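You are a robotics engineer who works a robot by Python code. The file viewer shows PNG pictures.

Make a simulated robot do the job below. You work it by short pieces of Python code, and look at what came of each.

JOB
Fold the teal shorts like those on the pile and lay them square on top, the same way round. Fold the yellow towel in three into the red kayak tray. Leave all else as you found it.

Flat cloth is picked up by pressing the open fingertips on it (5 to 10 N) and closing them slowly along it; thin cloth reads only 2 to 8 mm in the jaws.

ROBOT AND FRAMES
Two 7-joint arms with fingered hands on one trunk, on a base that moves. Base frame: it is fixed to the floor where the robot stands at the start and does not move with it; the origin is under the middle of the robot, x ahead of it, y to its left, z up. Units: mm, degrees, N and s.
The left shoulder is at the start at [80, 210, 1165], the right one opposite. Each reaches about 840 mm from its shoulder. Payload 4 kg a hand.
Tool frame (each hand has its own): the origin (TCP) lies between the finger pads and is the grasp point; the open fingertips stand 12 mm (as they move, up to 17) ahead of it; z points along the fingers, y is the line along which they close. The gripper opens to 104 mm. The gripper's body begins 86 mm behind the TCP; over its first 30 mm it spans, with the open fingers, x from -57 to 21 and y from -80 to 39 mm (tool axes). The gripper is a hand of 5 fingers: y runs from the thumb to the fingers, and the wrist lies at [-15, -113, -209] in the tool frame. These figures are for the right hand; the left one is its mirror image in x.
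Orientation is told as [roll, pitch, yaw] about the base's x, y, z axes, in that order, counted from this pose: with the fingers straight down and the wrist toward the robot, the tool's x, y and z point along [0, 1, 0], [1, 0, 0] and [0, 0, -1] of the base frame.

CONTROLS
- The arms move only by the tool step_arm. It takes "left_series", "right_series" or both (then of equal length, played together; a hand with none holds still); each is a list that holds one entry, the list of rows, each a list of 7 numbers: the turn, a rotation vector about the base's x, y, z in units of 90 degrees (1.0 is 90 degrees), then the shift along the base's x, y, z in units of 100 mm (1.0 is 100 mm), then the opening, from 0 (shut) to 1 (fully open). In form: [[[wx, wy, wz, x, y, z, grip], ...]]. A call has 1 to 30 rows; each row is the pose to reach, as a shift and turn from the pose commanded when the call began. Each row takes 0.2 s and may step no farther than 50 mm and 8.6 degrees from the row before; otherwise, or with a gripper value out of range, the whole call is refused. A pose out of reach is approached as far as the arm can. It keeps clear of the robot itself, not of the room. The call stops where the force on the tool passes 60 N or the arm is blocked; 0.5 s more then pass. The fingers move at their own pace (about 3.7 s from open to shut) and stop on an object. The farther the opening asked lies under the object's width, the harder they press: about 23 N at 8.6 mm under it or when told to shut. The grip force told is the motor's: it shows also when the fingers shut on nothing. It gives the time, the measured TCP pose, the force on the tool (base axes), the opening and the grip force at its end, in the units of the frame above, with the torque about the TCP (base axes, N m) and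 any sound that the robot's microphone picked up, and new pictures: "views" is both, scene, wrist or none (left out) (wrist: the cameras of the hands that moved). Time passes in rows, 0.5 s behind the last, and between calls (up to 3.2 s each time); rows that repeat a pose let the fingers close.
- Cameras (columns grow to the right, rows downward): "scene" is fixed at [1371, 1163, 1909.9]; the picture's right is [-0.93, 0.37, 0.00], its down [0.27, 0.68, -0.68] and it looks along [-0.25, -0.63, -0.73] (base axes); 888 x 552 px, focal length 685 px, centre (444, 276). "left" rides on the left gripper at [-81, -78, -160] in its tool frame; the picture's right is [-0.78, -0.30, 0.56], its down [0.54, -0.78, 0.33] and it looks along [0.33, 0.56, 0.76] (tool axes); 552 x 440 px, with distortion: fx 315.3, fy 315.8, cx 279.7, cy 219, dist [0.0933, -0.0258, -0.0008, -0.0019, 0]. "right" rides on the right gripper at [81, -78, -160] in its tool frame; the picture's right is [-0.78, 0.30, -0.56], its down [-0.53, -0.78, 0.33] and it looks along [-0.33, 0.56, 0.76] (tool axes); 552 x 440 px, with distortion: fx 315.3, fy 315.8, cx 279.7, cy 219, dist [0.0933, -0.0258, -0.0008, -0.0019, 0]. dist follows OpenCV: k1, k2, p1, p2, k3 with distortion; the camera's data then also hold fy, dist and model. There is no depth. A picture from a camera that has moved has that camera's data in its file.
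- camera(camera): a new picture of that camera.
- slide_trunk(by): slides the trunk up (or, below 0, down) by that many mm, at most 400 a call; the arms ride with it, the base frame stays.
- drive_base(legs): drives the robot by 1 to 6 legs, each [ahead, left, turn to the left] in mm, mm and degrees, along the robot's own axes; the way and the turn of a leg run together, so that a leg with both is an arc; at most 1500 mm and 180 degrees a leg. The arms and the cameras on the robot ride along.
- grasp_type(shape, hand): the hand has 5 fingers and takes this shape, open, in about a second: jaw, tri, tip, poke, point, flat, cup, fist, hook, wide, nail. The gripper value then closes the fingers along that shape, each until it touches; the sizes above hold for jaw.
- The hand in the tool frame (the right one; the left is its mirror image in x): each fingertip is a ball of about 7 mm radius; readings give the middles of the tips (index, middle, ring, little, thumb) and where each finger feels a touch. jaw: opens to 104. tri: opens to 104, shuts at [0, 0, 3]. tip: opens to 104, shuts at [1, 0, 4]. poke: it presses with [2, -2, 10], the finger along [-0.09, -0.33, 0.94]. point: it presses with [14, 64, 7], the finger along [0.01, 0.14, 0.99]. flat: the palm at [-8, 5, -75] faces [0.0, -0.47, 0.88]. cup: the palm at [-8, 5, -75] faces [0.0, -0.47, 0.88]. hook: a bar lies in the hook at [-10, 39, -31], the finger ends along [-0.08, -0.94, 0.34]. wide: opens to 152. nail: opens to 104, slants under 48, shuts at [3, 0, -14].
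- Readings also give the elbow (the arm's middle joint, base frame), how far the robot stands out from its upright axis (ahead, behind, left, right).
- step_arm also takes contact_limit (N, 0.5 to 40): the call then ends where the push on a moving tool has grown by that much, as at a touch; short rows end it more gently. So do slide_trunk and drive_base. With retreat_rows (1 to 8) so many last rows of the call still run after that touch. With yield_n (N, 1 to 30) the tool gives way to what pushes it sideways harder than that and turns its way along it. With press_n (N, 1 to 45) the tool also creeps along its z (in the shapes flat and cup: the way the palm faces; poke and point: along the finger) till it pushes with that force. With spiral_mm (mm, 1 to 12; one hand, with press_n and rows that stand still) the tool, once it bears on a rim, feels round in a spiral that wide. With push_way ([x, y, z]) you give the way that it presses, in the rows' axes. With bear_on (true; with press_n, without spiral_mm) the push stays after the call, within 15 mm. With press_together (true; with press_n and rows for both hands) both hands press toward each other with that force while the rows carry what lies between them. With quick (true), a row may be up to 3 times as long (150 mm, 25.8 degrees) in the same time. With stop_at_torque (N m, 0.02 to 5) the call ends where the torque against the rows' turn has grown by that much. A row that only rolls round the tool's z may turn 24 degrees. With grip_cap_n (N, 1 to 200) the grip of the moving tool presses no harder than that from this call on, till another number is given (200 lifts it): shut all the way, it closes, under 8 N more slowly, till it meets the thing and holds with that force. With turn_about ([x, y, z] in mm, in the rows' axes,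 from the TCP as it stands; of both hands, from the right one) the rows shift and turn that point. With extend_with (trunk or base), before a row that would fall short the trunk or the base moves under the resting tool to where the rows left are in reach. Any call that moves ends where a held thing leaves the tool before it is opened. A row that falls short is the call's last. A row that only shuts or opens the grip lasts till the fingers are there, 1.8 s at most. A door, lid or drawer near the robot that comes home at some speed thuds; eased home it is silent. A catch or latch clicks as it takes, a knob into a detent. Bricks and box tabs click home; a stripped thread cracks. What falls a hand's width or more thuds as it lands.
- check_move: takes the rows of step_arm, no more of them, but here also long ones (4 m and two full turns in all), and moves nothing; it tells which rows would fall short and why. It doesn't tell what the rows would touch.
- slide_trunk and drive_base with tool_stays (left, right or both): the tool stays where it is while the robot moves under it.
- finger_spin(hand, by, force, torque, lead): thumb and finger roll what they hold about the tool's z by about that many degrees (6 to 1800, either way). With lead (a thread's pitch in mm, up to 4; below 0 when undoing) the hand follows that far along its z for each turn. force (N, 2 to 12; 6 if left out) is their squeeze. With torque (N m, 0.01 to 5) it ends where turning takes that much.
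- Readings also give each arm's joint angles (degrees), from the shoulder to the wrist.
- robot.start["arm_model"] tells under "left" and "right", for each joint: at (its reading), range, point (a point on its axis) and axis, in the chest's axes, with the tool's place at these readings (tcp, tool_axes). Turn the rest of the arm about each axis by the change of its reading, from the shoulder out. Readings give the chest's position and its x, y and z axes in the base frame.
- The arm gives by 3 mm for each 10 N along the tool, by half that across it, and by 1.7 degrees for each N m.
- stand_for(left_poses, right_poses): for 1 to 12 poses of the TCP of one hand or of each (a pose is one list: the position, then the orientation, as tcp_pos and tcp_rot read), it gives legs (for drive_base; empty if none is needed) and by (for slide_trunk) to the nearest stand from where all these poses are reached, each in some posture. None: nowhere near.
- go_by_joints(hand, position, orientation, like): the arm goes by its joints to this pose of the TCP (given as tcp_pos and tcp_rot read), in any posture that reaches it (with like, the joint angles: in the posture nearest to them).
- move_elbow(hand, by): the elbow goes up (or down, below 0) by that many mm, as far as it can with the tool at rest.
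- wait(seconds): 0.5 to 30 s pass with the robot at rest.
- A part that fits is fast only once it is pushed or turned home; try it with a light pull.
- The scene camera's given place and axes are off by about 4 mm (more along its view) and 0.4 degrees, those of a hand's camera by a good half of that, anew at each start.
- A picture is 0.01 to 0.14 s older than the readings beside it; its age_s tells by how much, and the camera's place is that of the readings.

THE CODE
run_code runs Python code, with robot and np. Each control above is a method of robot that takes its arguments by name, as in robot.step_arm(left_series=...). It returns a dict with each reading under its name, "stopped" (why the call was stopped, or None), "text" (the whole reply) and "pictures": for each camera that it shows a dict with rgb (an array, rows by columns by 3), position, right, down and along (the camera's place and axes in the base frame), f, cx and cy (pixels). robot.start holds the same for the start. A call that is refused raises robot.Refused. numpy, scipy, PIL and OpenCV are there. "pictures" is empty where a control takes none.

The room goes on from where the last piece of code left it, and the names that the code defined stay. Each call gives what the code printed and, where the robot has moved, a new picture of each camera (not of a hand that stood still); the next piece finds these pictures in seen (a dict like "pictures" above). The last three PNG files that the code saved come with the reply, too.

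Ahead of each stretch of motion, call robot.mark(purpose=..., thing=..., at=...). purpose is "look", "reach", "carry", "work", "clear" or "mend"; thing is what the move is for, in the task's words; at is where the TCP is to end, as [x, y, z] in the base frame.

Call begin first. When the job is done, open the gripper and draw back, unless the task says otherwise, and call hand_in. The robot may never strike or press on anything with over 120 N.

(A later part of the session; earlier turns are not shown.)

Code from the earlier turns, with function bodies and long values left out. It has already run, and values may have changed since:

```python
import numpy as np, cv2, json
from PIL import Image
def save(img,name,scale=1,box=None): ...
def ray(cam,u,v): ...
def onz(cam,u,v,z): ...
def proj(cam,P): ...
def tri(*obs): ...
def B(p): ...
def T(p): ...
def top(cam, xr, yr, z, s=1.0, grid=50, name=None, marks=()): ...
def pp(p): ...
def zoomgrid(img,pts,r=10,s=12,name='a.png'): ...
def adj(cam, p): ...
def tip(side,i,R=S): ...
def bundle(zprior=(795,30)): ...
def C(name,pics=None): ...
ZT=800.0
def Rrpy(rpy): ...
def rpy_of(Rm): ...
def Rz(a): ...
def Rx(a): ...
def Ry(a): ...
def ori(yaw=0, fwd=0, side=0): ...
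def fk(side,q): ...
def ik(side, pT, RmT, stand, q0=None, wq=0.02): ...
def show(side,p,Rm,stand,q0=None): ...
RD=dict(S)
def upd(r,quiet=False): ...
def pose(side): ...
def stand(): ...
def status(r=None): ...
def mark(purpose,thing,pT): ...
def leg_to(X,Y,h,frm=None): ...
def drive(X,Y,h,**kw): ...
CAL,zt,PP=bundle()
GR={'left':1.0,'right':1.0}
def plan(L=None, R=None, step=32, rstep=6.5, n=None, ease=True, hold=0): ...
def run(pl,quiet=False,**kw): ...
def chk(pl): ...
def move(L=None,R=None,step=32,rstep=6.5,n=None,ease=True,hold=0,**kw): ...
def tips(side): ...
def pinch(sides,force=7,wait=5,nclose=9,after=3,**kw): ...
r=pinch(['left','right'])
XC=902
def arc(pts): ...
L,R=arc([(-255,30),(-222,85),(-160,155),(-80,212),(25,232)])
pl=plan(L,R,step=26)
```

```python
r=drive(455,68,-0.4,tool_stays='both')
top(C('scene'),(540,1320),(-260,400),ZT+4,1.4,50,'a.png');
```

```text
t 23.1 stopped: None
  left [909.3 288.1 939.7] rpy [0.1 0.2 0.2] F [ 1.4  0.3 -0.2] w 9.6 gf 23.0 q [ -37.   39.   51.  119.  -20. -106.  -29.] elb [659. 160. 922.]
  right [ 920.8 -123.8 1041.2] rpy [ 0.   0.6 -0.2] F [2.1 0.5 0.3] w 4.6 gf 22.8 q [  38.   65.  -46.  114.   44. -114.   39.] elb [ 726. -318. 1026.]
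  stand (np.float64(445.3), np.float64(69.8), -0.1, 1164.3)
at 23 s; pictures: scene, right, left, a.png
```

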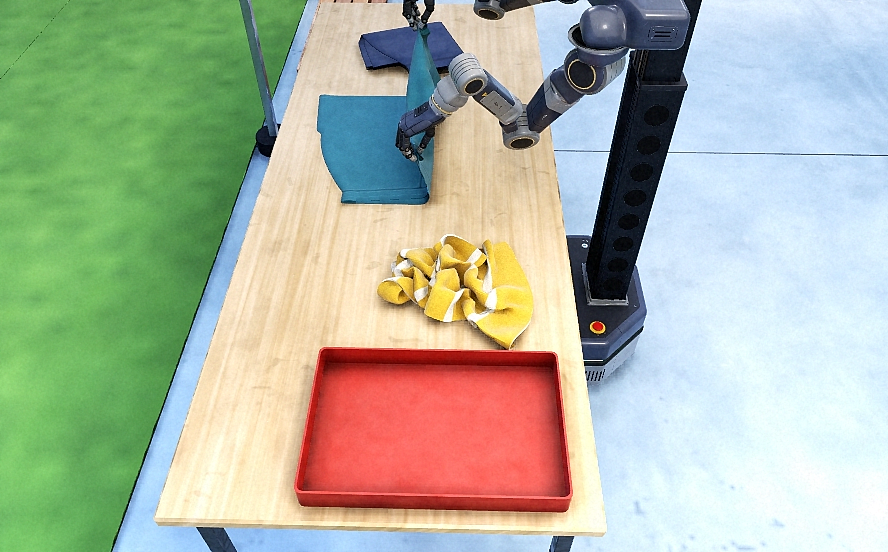

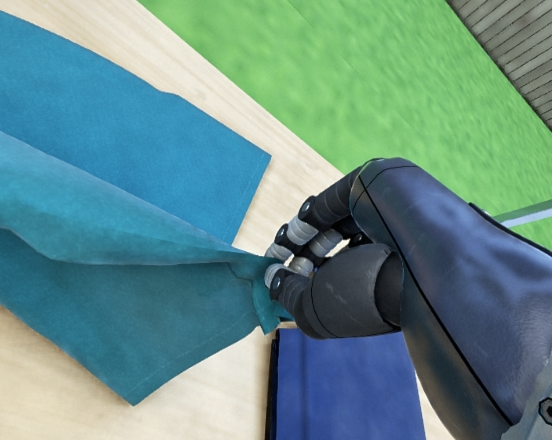

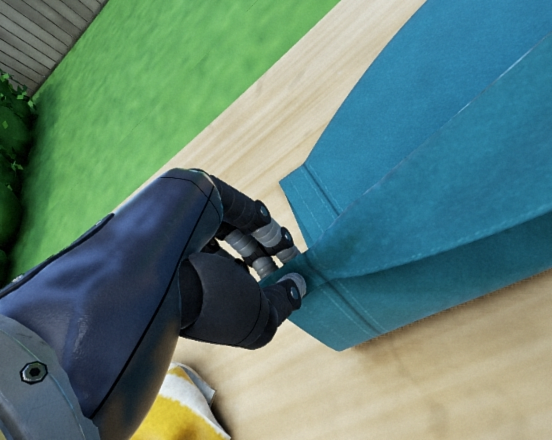

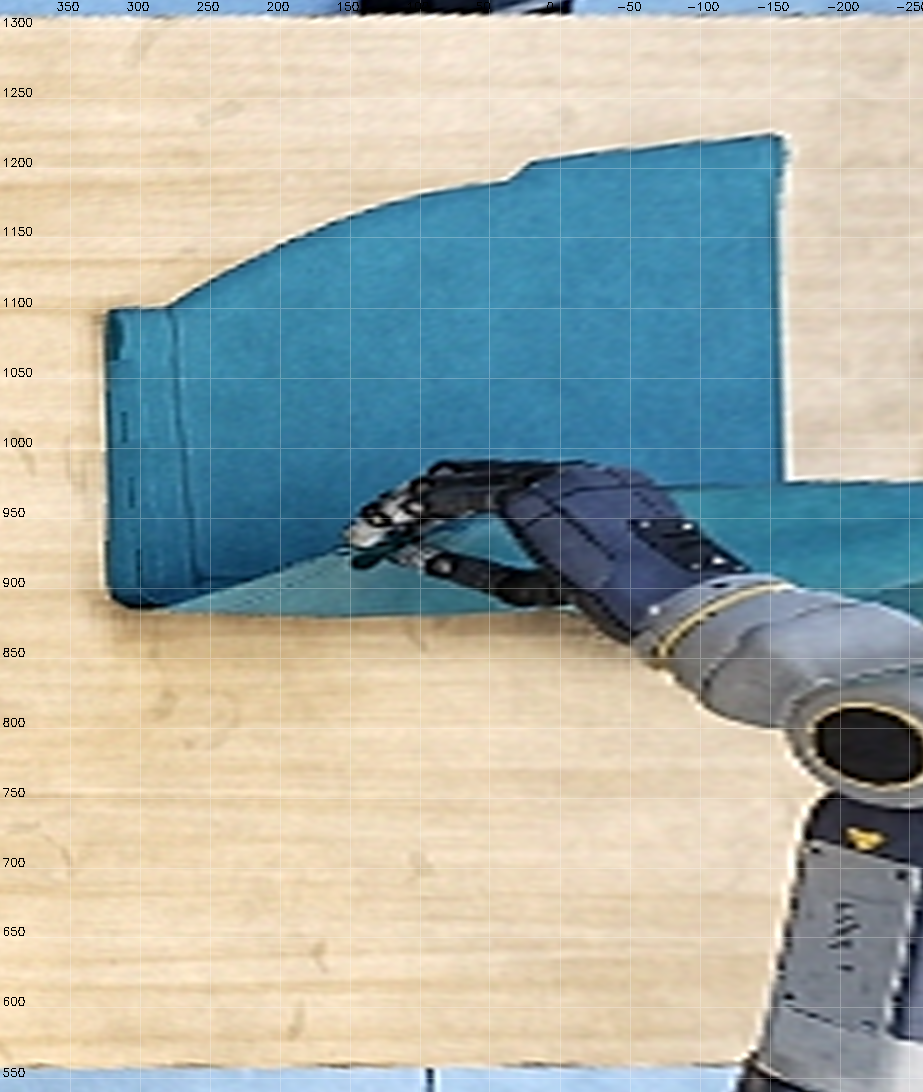

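```python
L=[((945,290,932),ori(),0),((990,291,898),ori(),0),((1022,292,860),ori(),0),((1040,292,832),ori(-0,-6),0)]
R=[((985,-122,1025),ori(),0),((1062,-121,968),ori(),0),((1125,-120,898),ori(),0),((1163,-120,835),ori(),0)]
pl=plan(L,R,step=26);chk(pl)
mark('work','teal shorts, fold lengthwise',(1163,-120,835))
run(pl)
top(C('scene'),(800,1320),(-260,400),ZT+8,1.6,50,'a.png');
```

```text
[15, 15] every row is in reach
left fingertips at the last pose, as now bent (base frame): [[1082.0, -145.0, 826.0], [1087.0, -128.0, 827.0], [1089.0, -111.0, 830.0], [1098.0, -98.0, 843.0], [1067.0, -135.0, 832.0]]
right fingertips at the last pose, as now bent (base frame): [[1040.0, -562.0, 830.0], [1029.0, -574.0, 832.0], [1020.0, -588.0, 835.0], [1016.0, -603.0, 847.0], [1026.0, -560.0, 835.0]]
t 27.1 stopped: None
  left [1040.5  292.1  831.5] rpy [-0.2  5.9  0.2] F [-1.2 -0.5  2.4] w 6.7 gf 22.8 q [-26.  45.  50.  80. -21. -80. -25.] elb [700. 174. 941.]
  right [1163.3 -119.4  834.1] rpy [ 0.   0.2 -0. ] F [-0.4 -0.2  2.6] w 4.6 gf 23.1 q [ 19.  63. -57.  47.  36. -58.  22.] elb [ 769. -244. 1020.]
  stand (np.float64(445.2), np.float64(69.9), -0.1, 1163.7)
   left joints allow a turn about the tool's z of : [100.0, -120.0]
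   right joints allow a turn about the tool's z of : [60.0, -50.0]
at 27 s; pictures: scene, right, left, a.png
```

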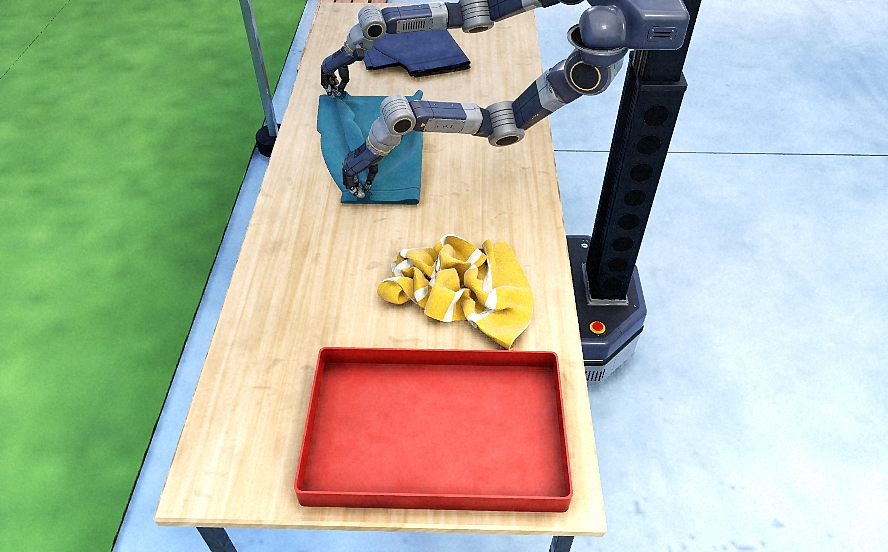

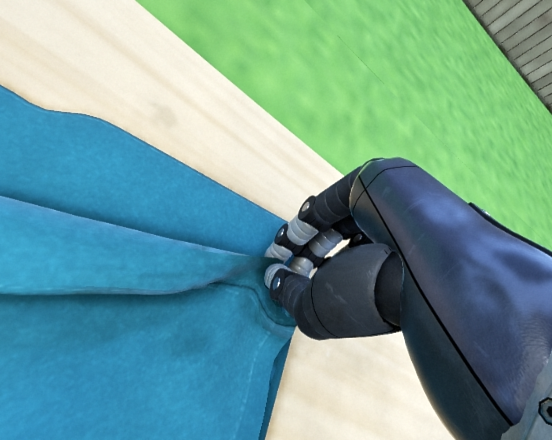

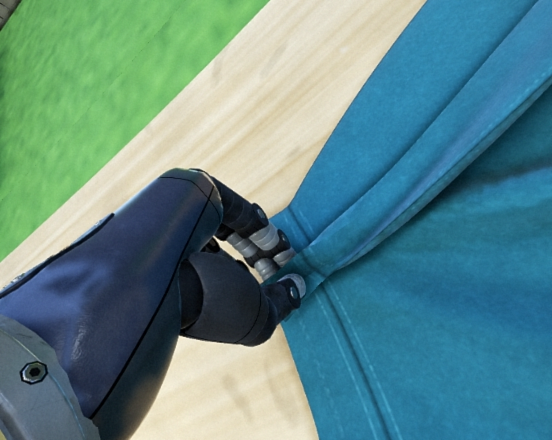

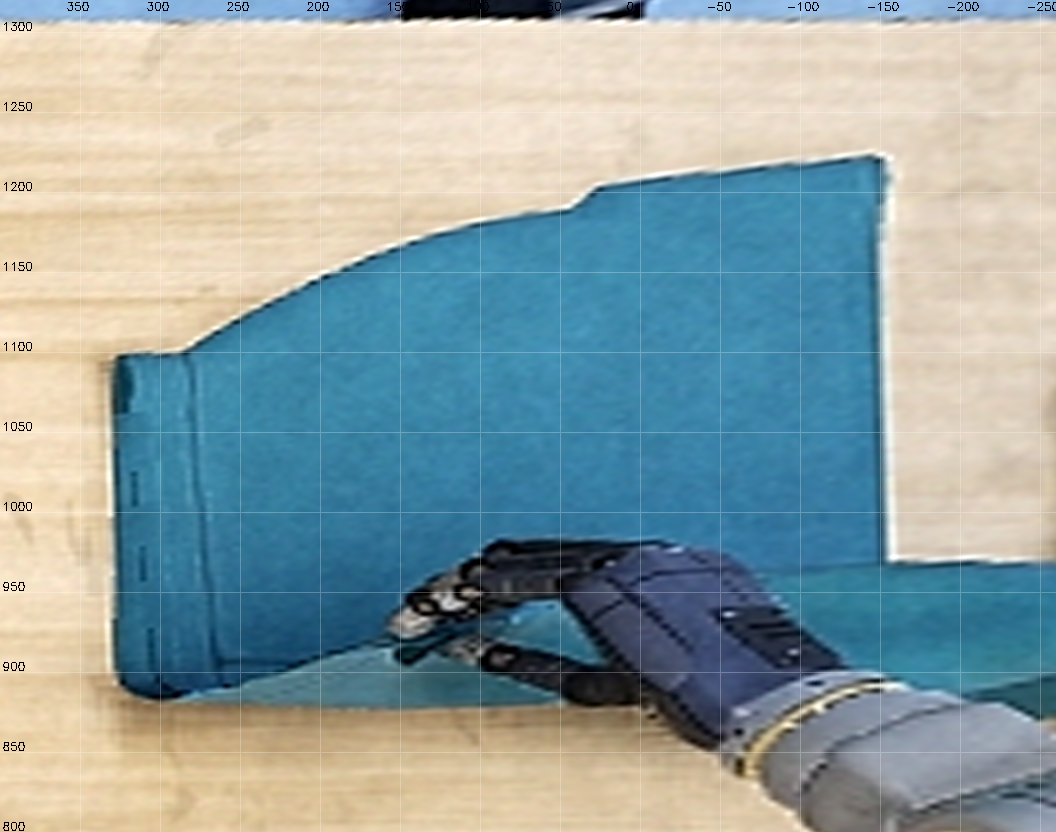

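```python
def snap(name='scene'):
    return adj(robot.camera(camera=name)['pictures'][name],CAL[name])
top(C('scene'),(800,1320),(-260,400),ZT+8,1.6,50,'a.png');
save(seen['scene']['rgb'],'b.png',6,(300,60,450,215))
a=top(C('left'),(880,1260),(-50,350),810,1.6,50,marks=tips('left'))
b=top(C('right'),(880,1260),(-200,200),810,1.6,50,marks=tips('right'))
Image.fromarray(np.hstack([a,b])).save('c.png')
```

```text
at 27 s; pictures: a.png, b.png, c.png
```

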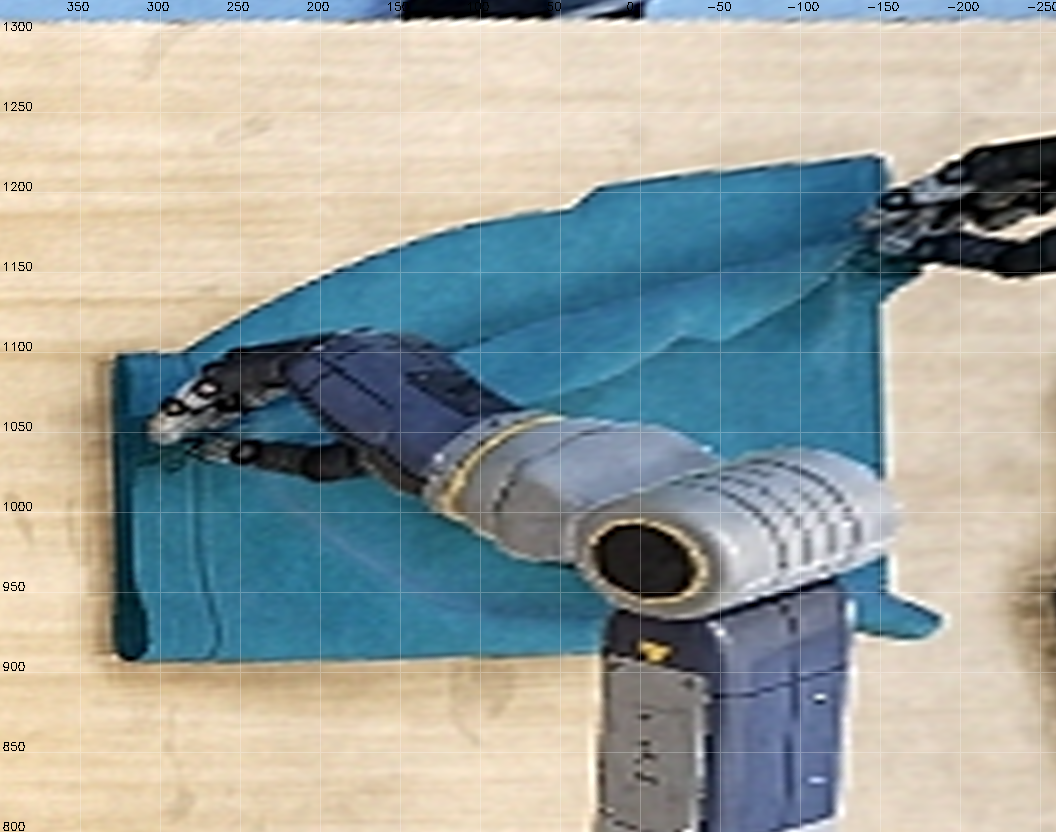

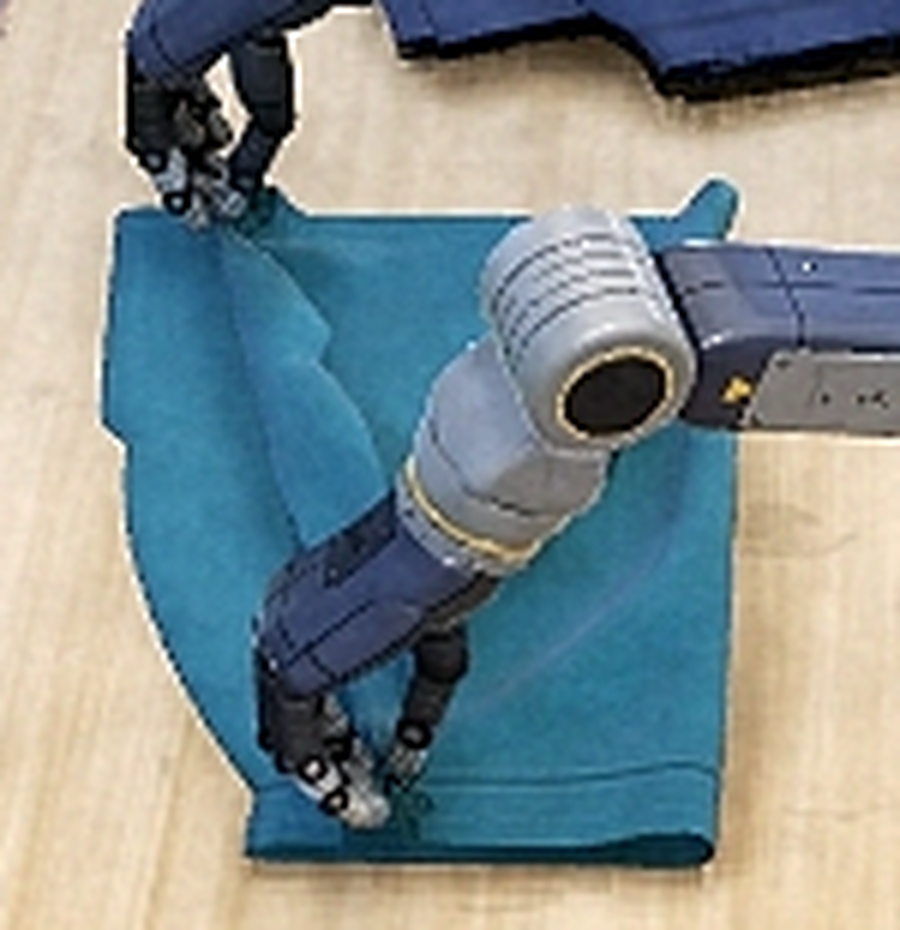

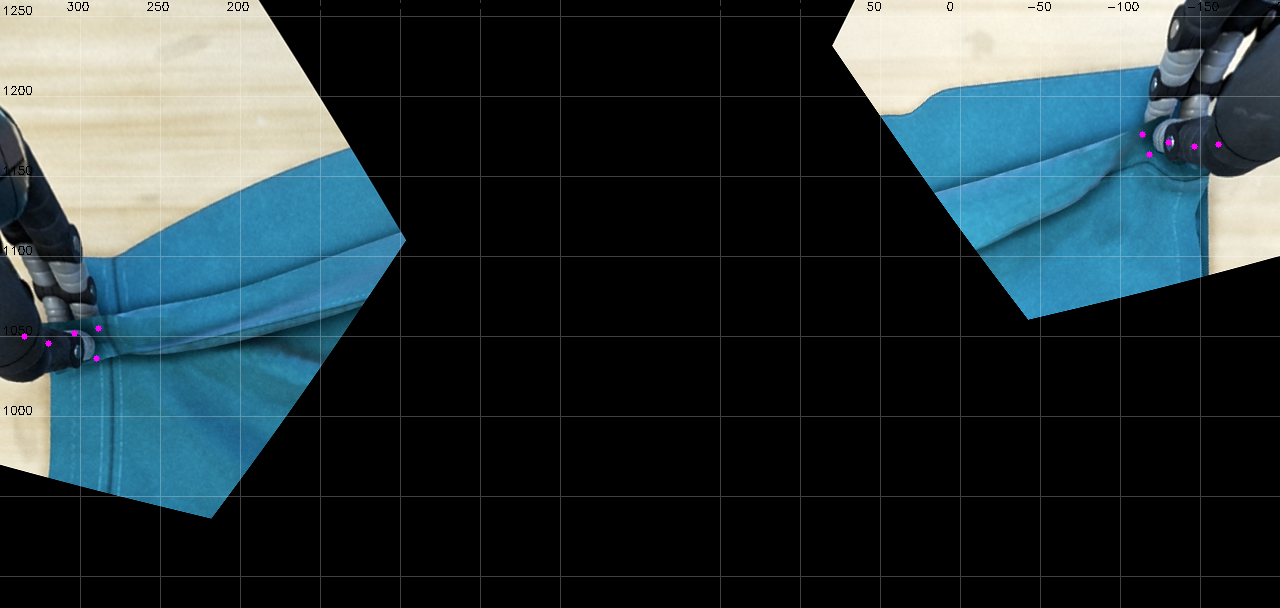

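```python
mark('clear','teal shorts',(1170,-120,826))
move(L=[((1042,292,826),ori(0,-6),0),((1046,292,827),None,28),((1050,292,828),None,56)],R=[((1166,-120,825),ori(),0),((1170,-120,826),None,28),((1174,-120,827),None,56)],n=11,ease=False,hold=2);
```

```text
t 30.3 stopped: None
  left [1050.   292.1  828.3] rpy [ 0.4  5.8 -0.2] F [-1.5 -0.3  1. ] w 55.0 gf 0.0 q [-25.  46.  49.  77. -22. -79. -25.] elb [705. 176. 944.]
  right [1174.  -120.2  827.2] rpy [ 0.1 -0.3 -0.1] F [ 0.5 -0.3  1.9] w 54.2 gf 0.0 q [ 17.  64. -57.  42.  36. -55.  21.] elb [ 773. -236. 1022.]
  stand (np.float64(445.2), np.float64(69.9), -0.1, 1163.7)
   left_mean force : [-1.57, 0.36, 1.0]
   right_mean force : [0.17, -0.57, 1.75]
   left joints allow a turn about the tool's z of : [90.0, -110.0]
   right joints allow a turn about the tool's z of : [60.0, -40.0]
at 30 s; pictures: scene, right, left
```

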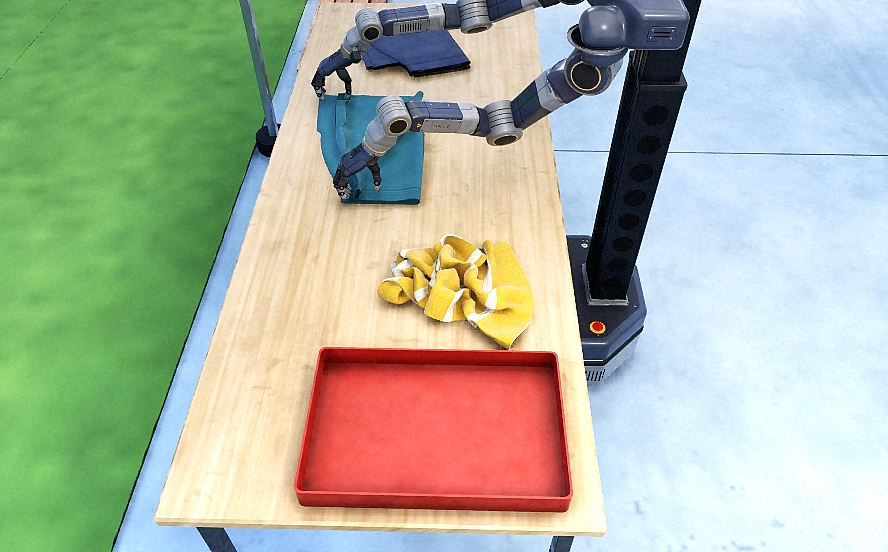

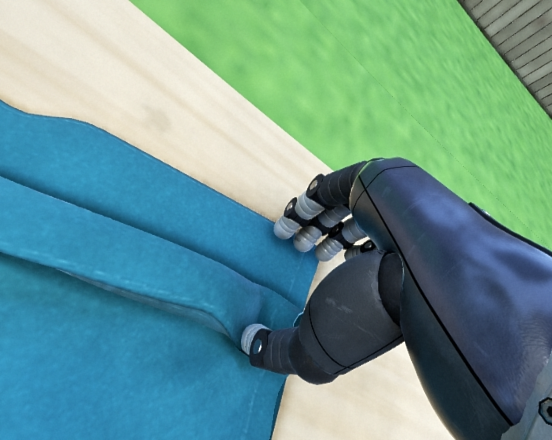

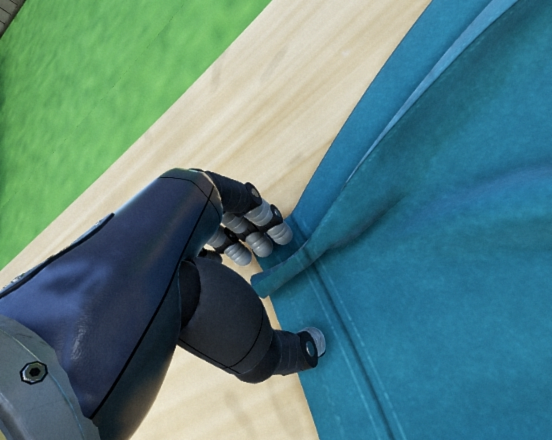

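```python
save(seen['scene']['rgb'],'b.png',6,(300,60,450,215))
save(seen['right']['rgb'],'a.png',3,(0,150,350,440))
save(seen['left']['rgb'],'c.png',3,(220,0,552,380))
print(tips('right').round(0),tips('left').round(0))
```

```text
[[1209. -115.  824.]
 [1208. -131.  823.]
 [1209. -147.  827.]
 [1212. -162.  838.]
 [1138. -121.  824.]] [[1084.  287.  821.]
 [1084.  302.  821.]
 [1085.  319.  826.]
 [1089.  335.  836.]
 [1014.  292.  828.]]
at 30 s; pictures: b.png, a.png, c.png
```

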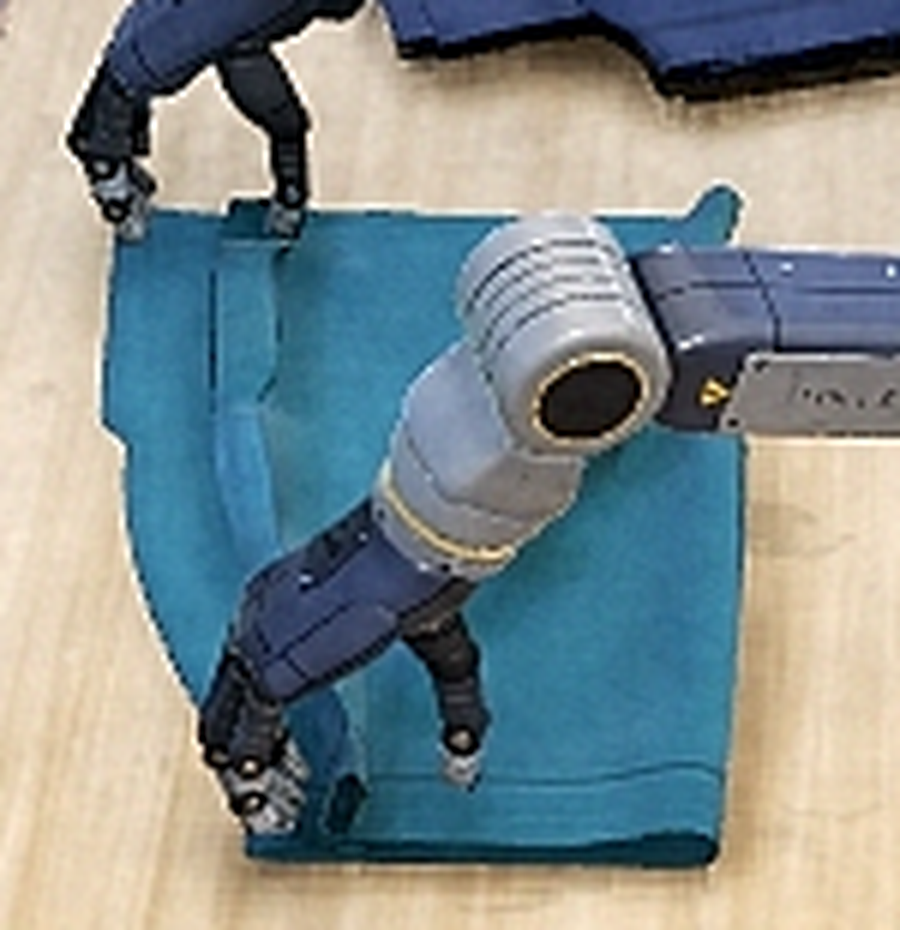

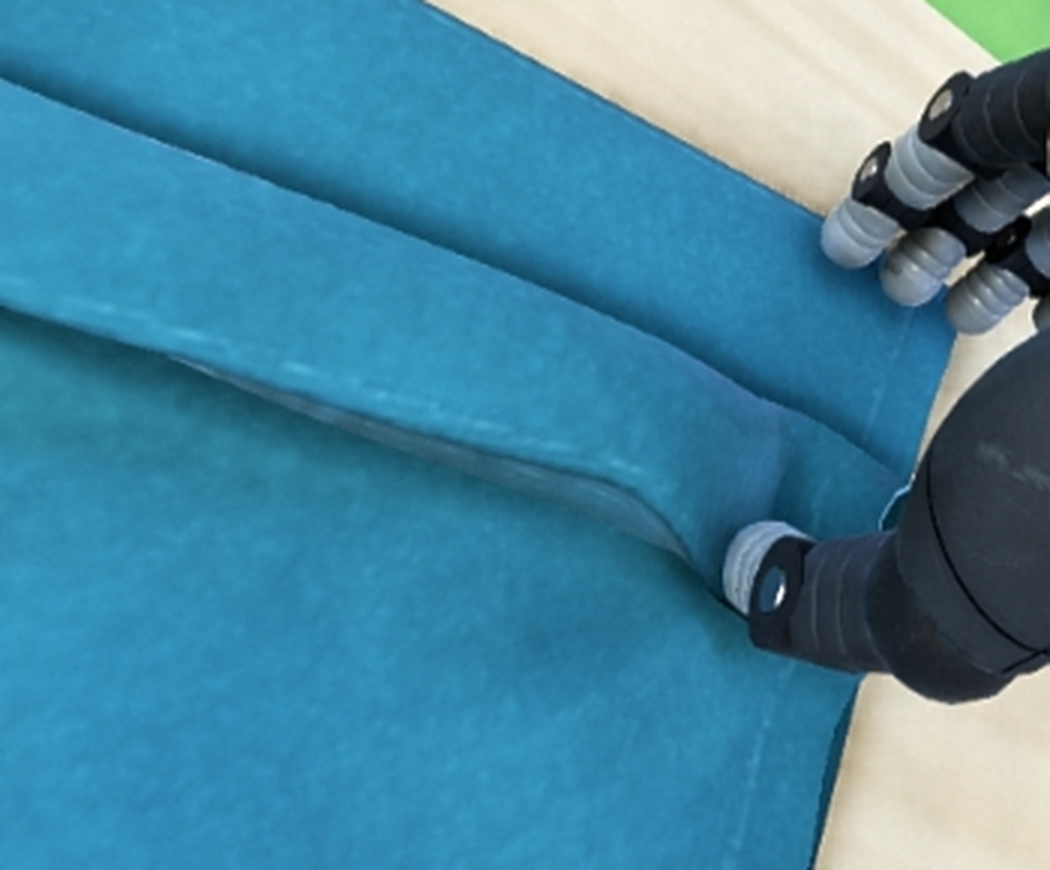

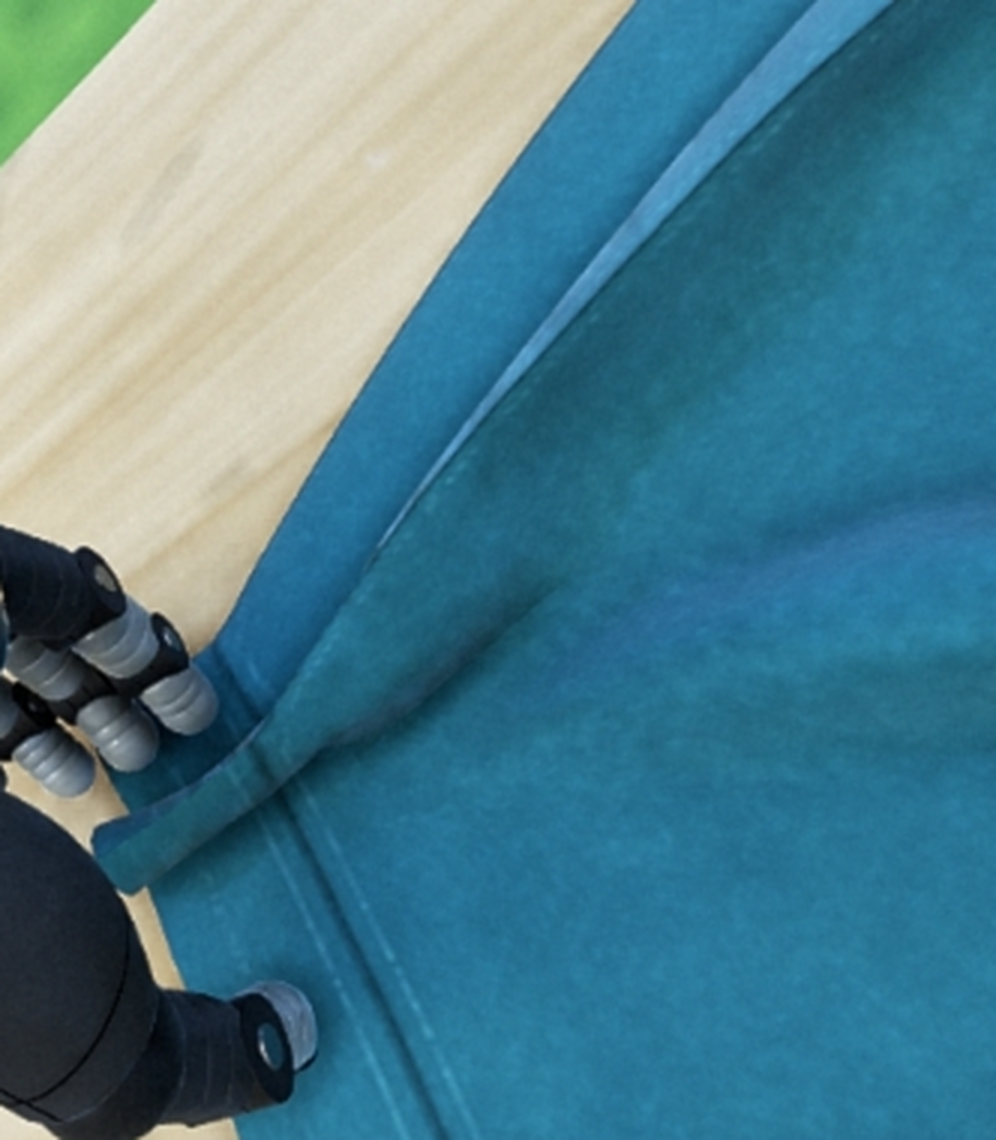

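```python
mark('clear','teal shorts',(1140,-130,900))
move(L=[((1056,292,829),None,None),((1085,292,829),ori(0,-3),None),((1112,292,832),ori(),None),((1110,292,890),ori(),None)],
     R=[((1160,-122,838),None,None),((1152,-126,865),None,None),((1145,-130,890),None,None),((1135,-135,915),None,None)],step=14);
```

```text
t 33.3 stopped: None
  left [1110.1  291.9  890.4] rpy [-0.1  0.4  0.1] F [-0.4  1.2 -1.3] w 55.2 gf 0.1 q [-20.  56.  46.  69. -24. -76. -24.] elb [748. 179. 986.]
  right [1135.3 -135.1  915.3] rpy [ 0.  -0.3 -0.1] F [ 1.8  1.1 -0.3] w 54.5 gf 0.0 q [ 27.  67. -57.  62.  38. -71.  24.] elb [ 761. -279. 1037.]
  stand (np.float64(445.2), np.float64(69.9), -0.1, 1163.6)
   left joints allow a turn about the tool's z of : [80.0, -100.0]
   right joints allow a turn about the tool's z of : [80.0, -70.0]
at 33 s; pictures: scene, right, left
```

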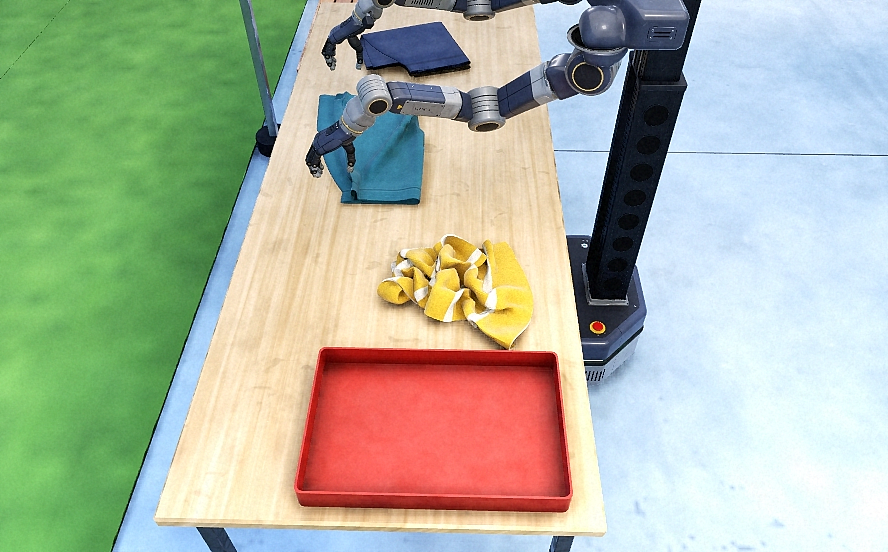

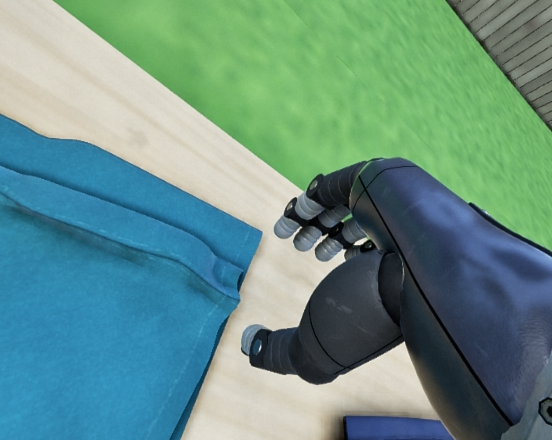

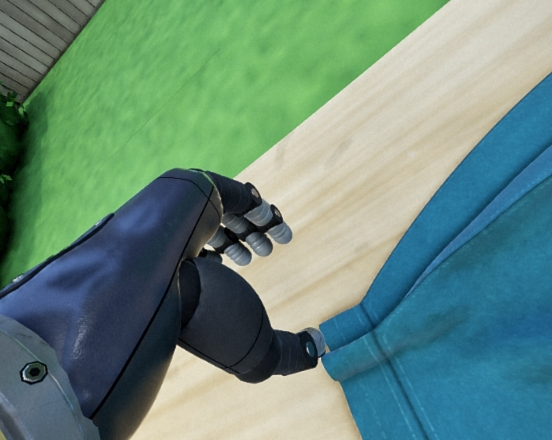

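```python
P2=dict(seen)
save(seen['scene']['rgb'],'b.png',6,(300,60,450,215))
save(seen['right']['rgb'],'a.png',3.5,(0,100,300,440))
save(seen['left']['rgb'],'c.png',3.5,(290,60,552,440))
print(tips('right').round(0),tips('left').round(0))
```

```text
[[1170. -129.  912.]
 [1170. -146.  911.]
 [1170. -162.  915.]
 [1173. -177.  927.]
 [1099. -136.  912.]] [[1144.  286.  886.]
 [1145.  302.  886.]
 [1145.  319.  891.]
 [1148.  335.  902.]
 [1074.  292.  887.]]
at 33 s; pictures: b.png, a.png, c.png
```

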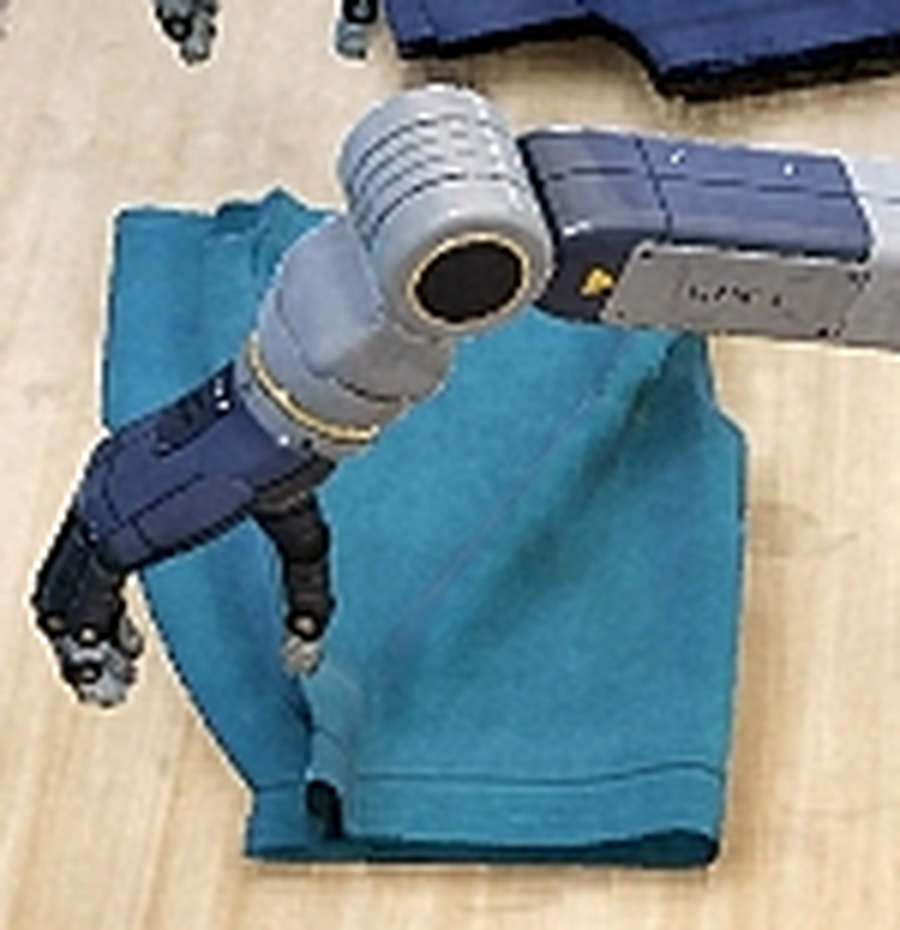

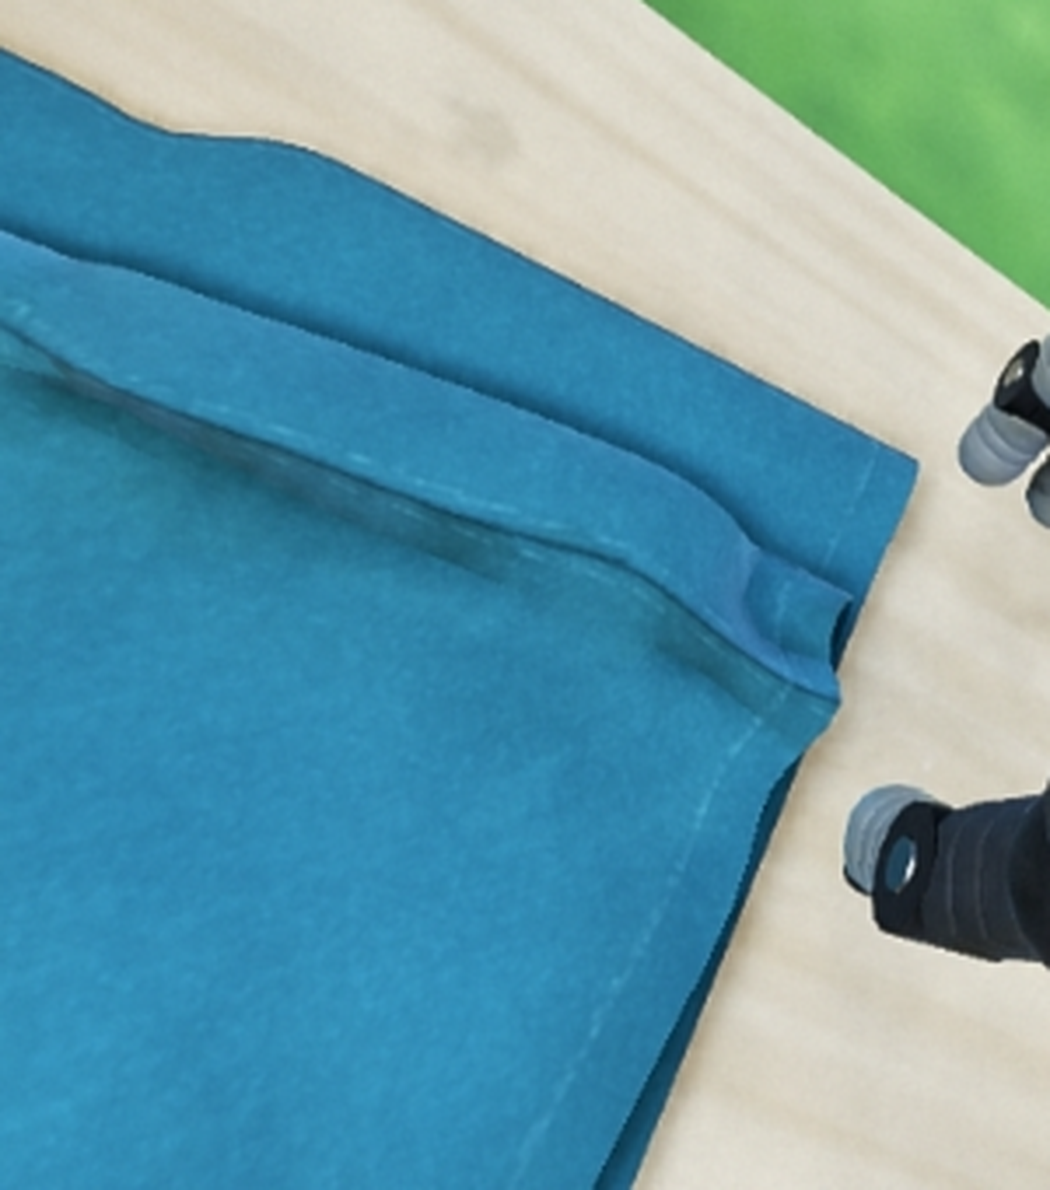

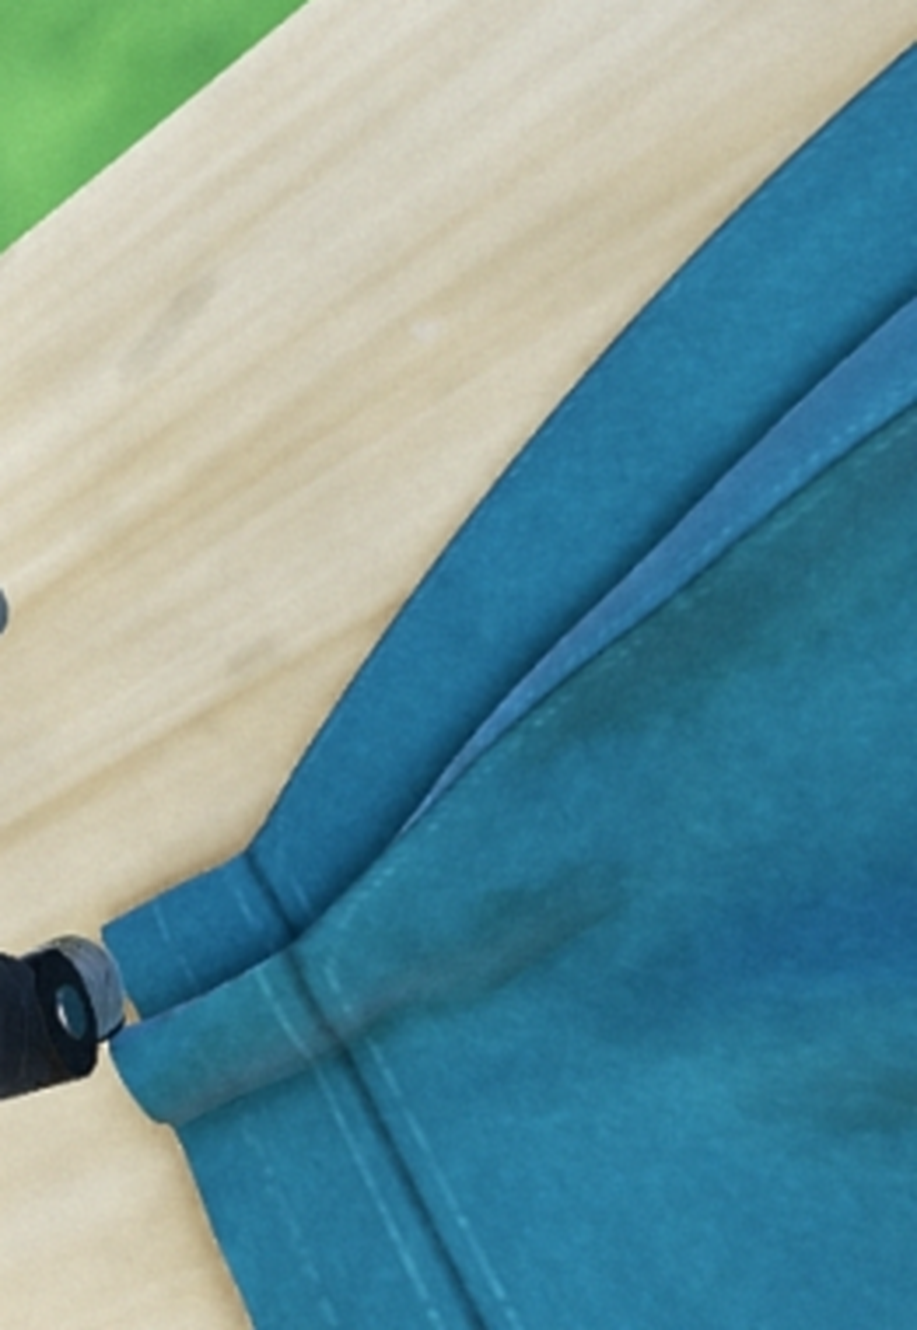

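```python
cs,cl,cr=C('scene'),C('left'),C('right')
def TT(*o):
    p,e=tri(*o);return T(p).round(0),e
print('waist seam',TT((cs,300+313/6-.5,60+735/6-.5),(cl,290+298/3.5-.5,60+945/3.5-.5)))
print('waist end',TT((cs,300+308/6-.5,60+782/6-.5),(cl,290+110/3.5-.5,60+1045/3.5-.5)))
print('hem end',TT((cs,300+280/6-.5,60+188/6-.5),(cr,835/3.5-.5,100+700/3.5-.5)))
for z in(825,835,845):
    print(z,'R seam',[T(onz(cr,u/3.5-.5,100+v/3.5-.5,z))[:2].round(0).tolist() for u,v in[(0,320),(75,372),(300,455),(490,530),(600,555),(700,625),(835,700)]])
    print(z,'L seam',[T(onz(cl,290+u/3.5-.5,60+v/3.5-.5,z))[:2].round(0).tolist() for u,v in[(917,400),(700,570),(540,700),(400,835),(298,945),(110,1045)]])
for z in (815,825):
    print(z,'R roll',[T(onz(cr,u/3.5-.5,100+v/3.5-.5,z))[:2].round(0).tolist() for u,v in[(0,230),(300,330),(600,435),(750,540),(850,598)]])
    print(z,'L roll',[T(onz(cl,290+u/3.5-.5,60+v/3.5-.5,z))[:2].round(0).tolist() for u,v in[(917,295),(700,500),(540,655)]])
print('bottom edge R',[T(onz(cr,u/3.5-.5,100+v/3.5-.5,806))[:2].round(0).tolist() for u,v in[(0,48),(165,130),(310,150),(600,300),(918,462)]])
print('bottom edge L',[T(onz(cl,290+u/3.5-.5,60+v/3.5-.5,806))[:2].round(0).tolist() for u,v in[(917,40),(650,300),(450,540),(247,853),(102,930)]])
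print(T(cl['position']),T(cr['position']))
```

```text
waist seam (array([1076.,  273.,  828.]), [1.3, 1.3])
waist end (array([1073.,  314.,  837.]), [1.5, 1.5])
hem end (array([1144., -153.,  822.]), [1.2, 1.2])
825 R seam [[1134.0, 22.0], [1132.0, 9.0], [1137.0, -28.0], [1141.0, -64.0], [1147.0, -86.0], [1144.0, -114.0], [1144.0, -152.0]]
825 L seam [[1116.0, 138.0], [1107.0, 178.0], [1099.0, 212.0], [1088.0, 246.0], [1078.0, 274.0], [1077.0, 319.0]]
835 R seam [[1131.0, 19.0], [1129.0, 6.0], [1134.0, -29.0], [1138.0, -64.0], [1144.0, -85.0], [1141.0, -111.0], [1140.0, -148.0]]
835 L seam [[1112.0, 141.0], [1104.0, 179.0], [1096.0, 212.0], [1086.0, 245.0], [1076.0, 271.0], [1075.0, 315.0]]
845 R seam [[1128.0, 16.0], [1126.0, 4.0], [1131.0, -30.0], [1134.0, -63.0], [1140.0, -84.0], [1137.0, -109.0], [1137.0, -144.0]]
845 L seam [[1109.0, 144.0], [1100.0, 181.0], [1093.0, 212.0], [1084.0, 243.0], [1075.0, 268.0], [1073.0, 310.0]]
815 R roll [[1153.0, 36.0], [1164.0, -12.0], [1177.0, -74.0], [1173.0, -118.0], [1173.0, -149.0]]
815 L roll [[1136.0, 122.0], [1122.0, 169.0], [1109.0, 207.0]]
825 R roll [[1149.0, 32.0], [1160.0, -13.0], [1172.0, -73.0], [1168.0, -115.0], [1169.0, -145.0]]
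825 L roll [[1132.0, 126.0], [1118.0, 171.0], [1106.0, 207.0]]
bottom edge R [[1189.0, 62.0], [1192.0, 34.0], [1207.0, 12.0], [1214.0, -57.0], [1226.0, -155.0]]
bottom edge L [[1186.0, 87.0], [1168.0, 149.0], [1143.0, 208.0], [1103.0, 280.0], [1103.0, 320.0]]
[1035.09695133  210.87775161 1053.1950651 ] [1057.14880391  -53.1802737  1072.36399733]
at 33 s; pictures: none, as the robot has not moved
```

```python
def by_tip(side,i,p,Rm): return np.array(p,float)-Rm@np.array(RD[side+'_fingertips'][i])
Rm=ori(0,20)
L=[(by_tip('left',4,p,Rm),Rm,None) for p in[(1076,175,868),(1080,160,828),(1092,160,818),(1130,160,817),(1172,160,817),(1185,160,835),(1175,160,875)]]
R=[(by_tip('right',4,p,Rm),Rm,None) for p in[(1106,-102,868),(1114,-95,828),(1126,-95,817),(1175,-95,816.5),(1226,-95,817),(1238,-95,835),(1215,-95,875)]]
pl=plan(L,R,step=16);chk(pl)
mark('mend','teal shorts, smooth the curled edge',R[4][0])
run(pl);
```

```text
[24, 24] every row is in reach
left fingertips at the last pose, as now bent (base frame): [[1203.0, -338.0, 898.0], [1211.0, -323.0, 898.0], [1216.0, -308.0, 902.0], [1221.0, -292.0, 914.0], [1145.0, -307.0, 875.0]]
right fingertips at the last pose, as now bent (base frame): [[1147.0, -578.0, 899.0], [1141.0, -594.0, 899.0], [1133.0, -608.0, 903.0], [1126.0, -621.0, 915.0], [1083.0, -558.0, 875.0]]
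t 38.3 stopped: None
  left [1207.6  160.   890.3] rpy [ -0.1 -20.2  -0. ] F [-0.3 -0.  -2.3] w 55.2 gf 0.1 q [-30.  58.  45.  52. -32. -41.  -6.] elb [732. 143. 990.]
  right [1247.3  -94.6  890.3] rpy [  0.1 -20.1   0.2] F [ 1.6 -0.7 -0.3] w 55.4 gf 0.1 q [ 14.  68. -60.  39.  26. -37.  33.] elb [ 787. -223. 1041.]
  stand (np.float64(445.2), np.float64(69.9), -0.1, 1163.7)
   left joints allow a turn about the tool's z of : [70.0, -60.0]
   right joints allow a turn about the tool's z of : [50.0, -10.0]
at 38 s; pictures: scene, right, left
```

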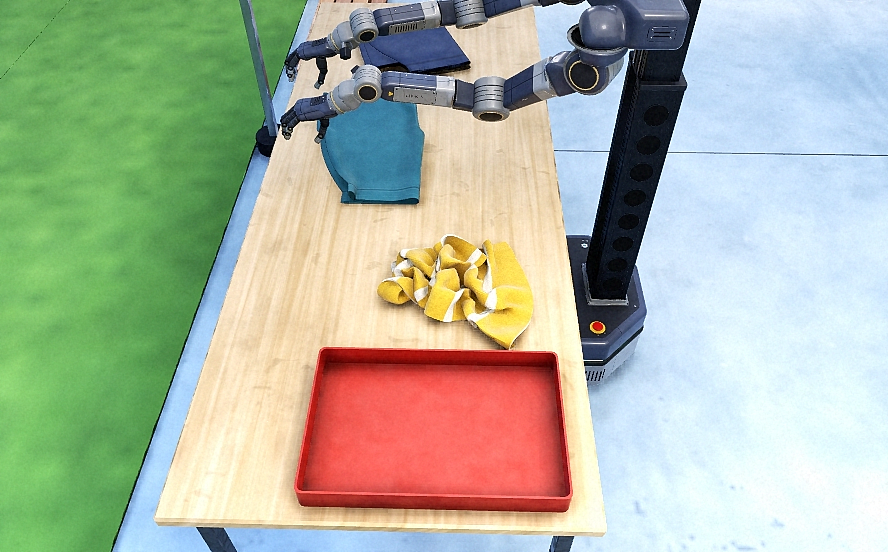

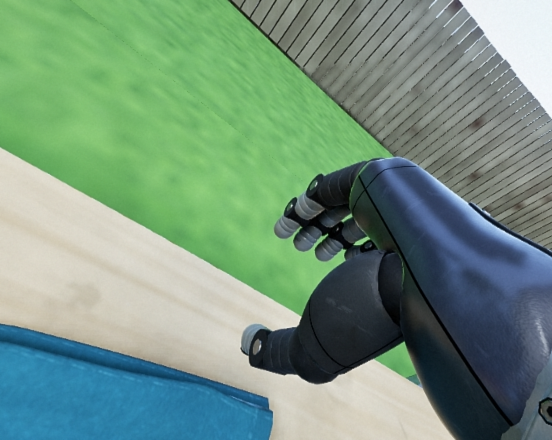

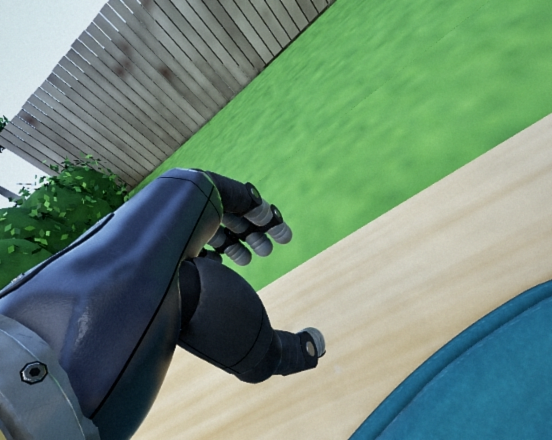

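```python
save(seen['scene']['rgb'],'b.png',6,(300,60,450,215))
top(C('scene'),(850,1300),(-220,380),ZT+8,1.8,50,'a.png');
a=top(C('left'),(1060,1260),(0,350),808,2,50)
b=top(C('right'),(1060,1260),(-200,50),808,2,50)
Image.fromarray(np.hstack([a,b])).save('c.png')
```

```text
at 38 s; pictures: b.png, a.png, c.png
```

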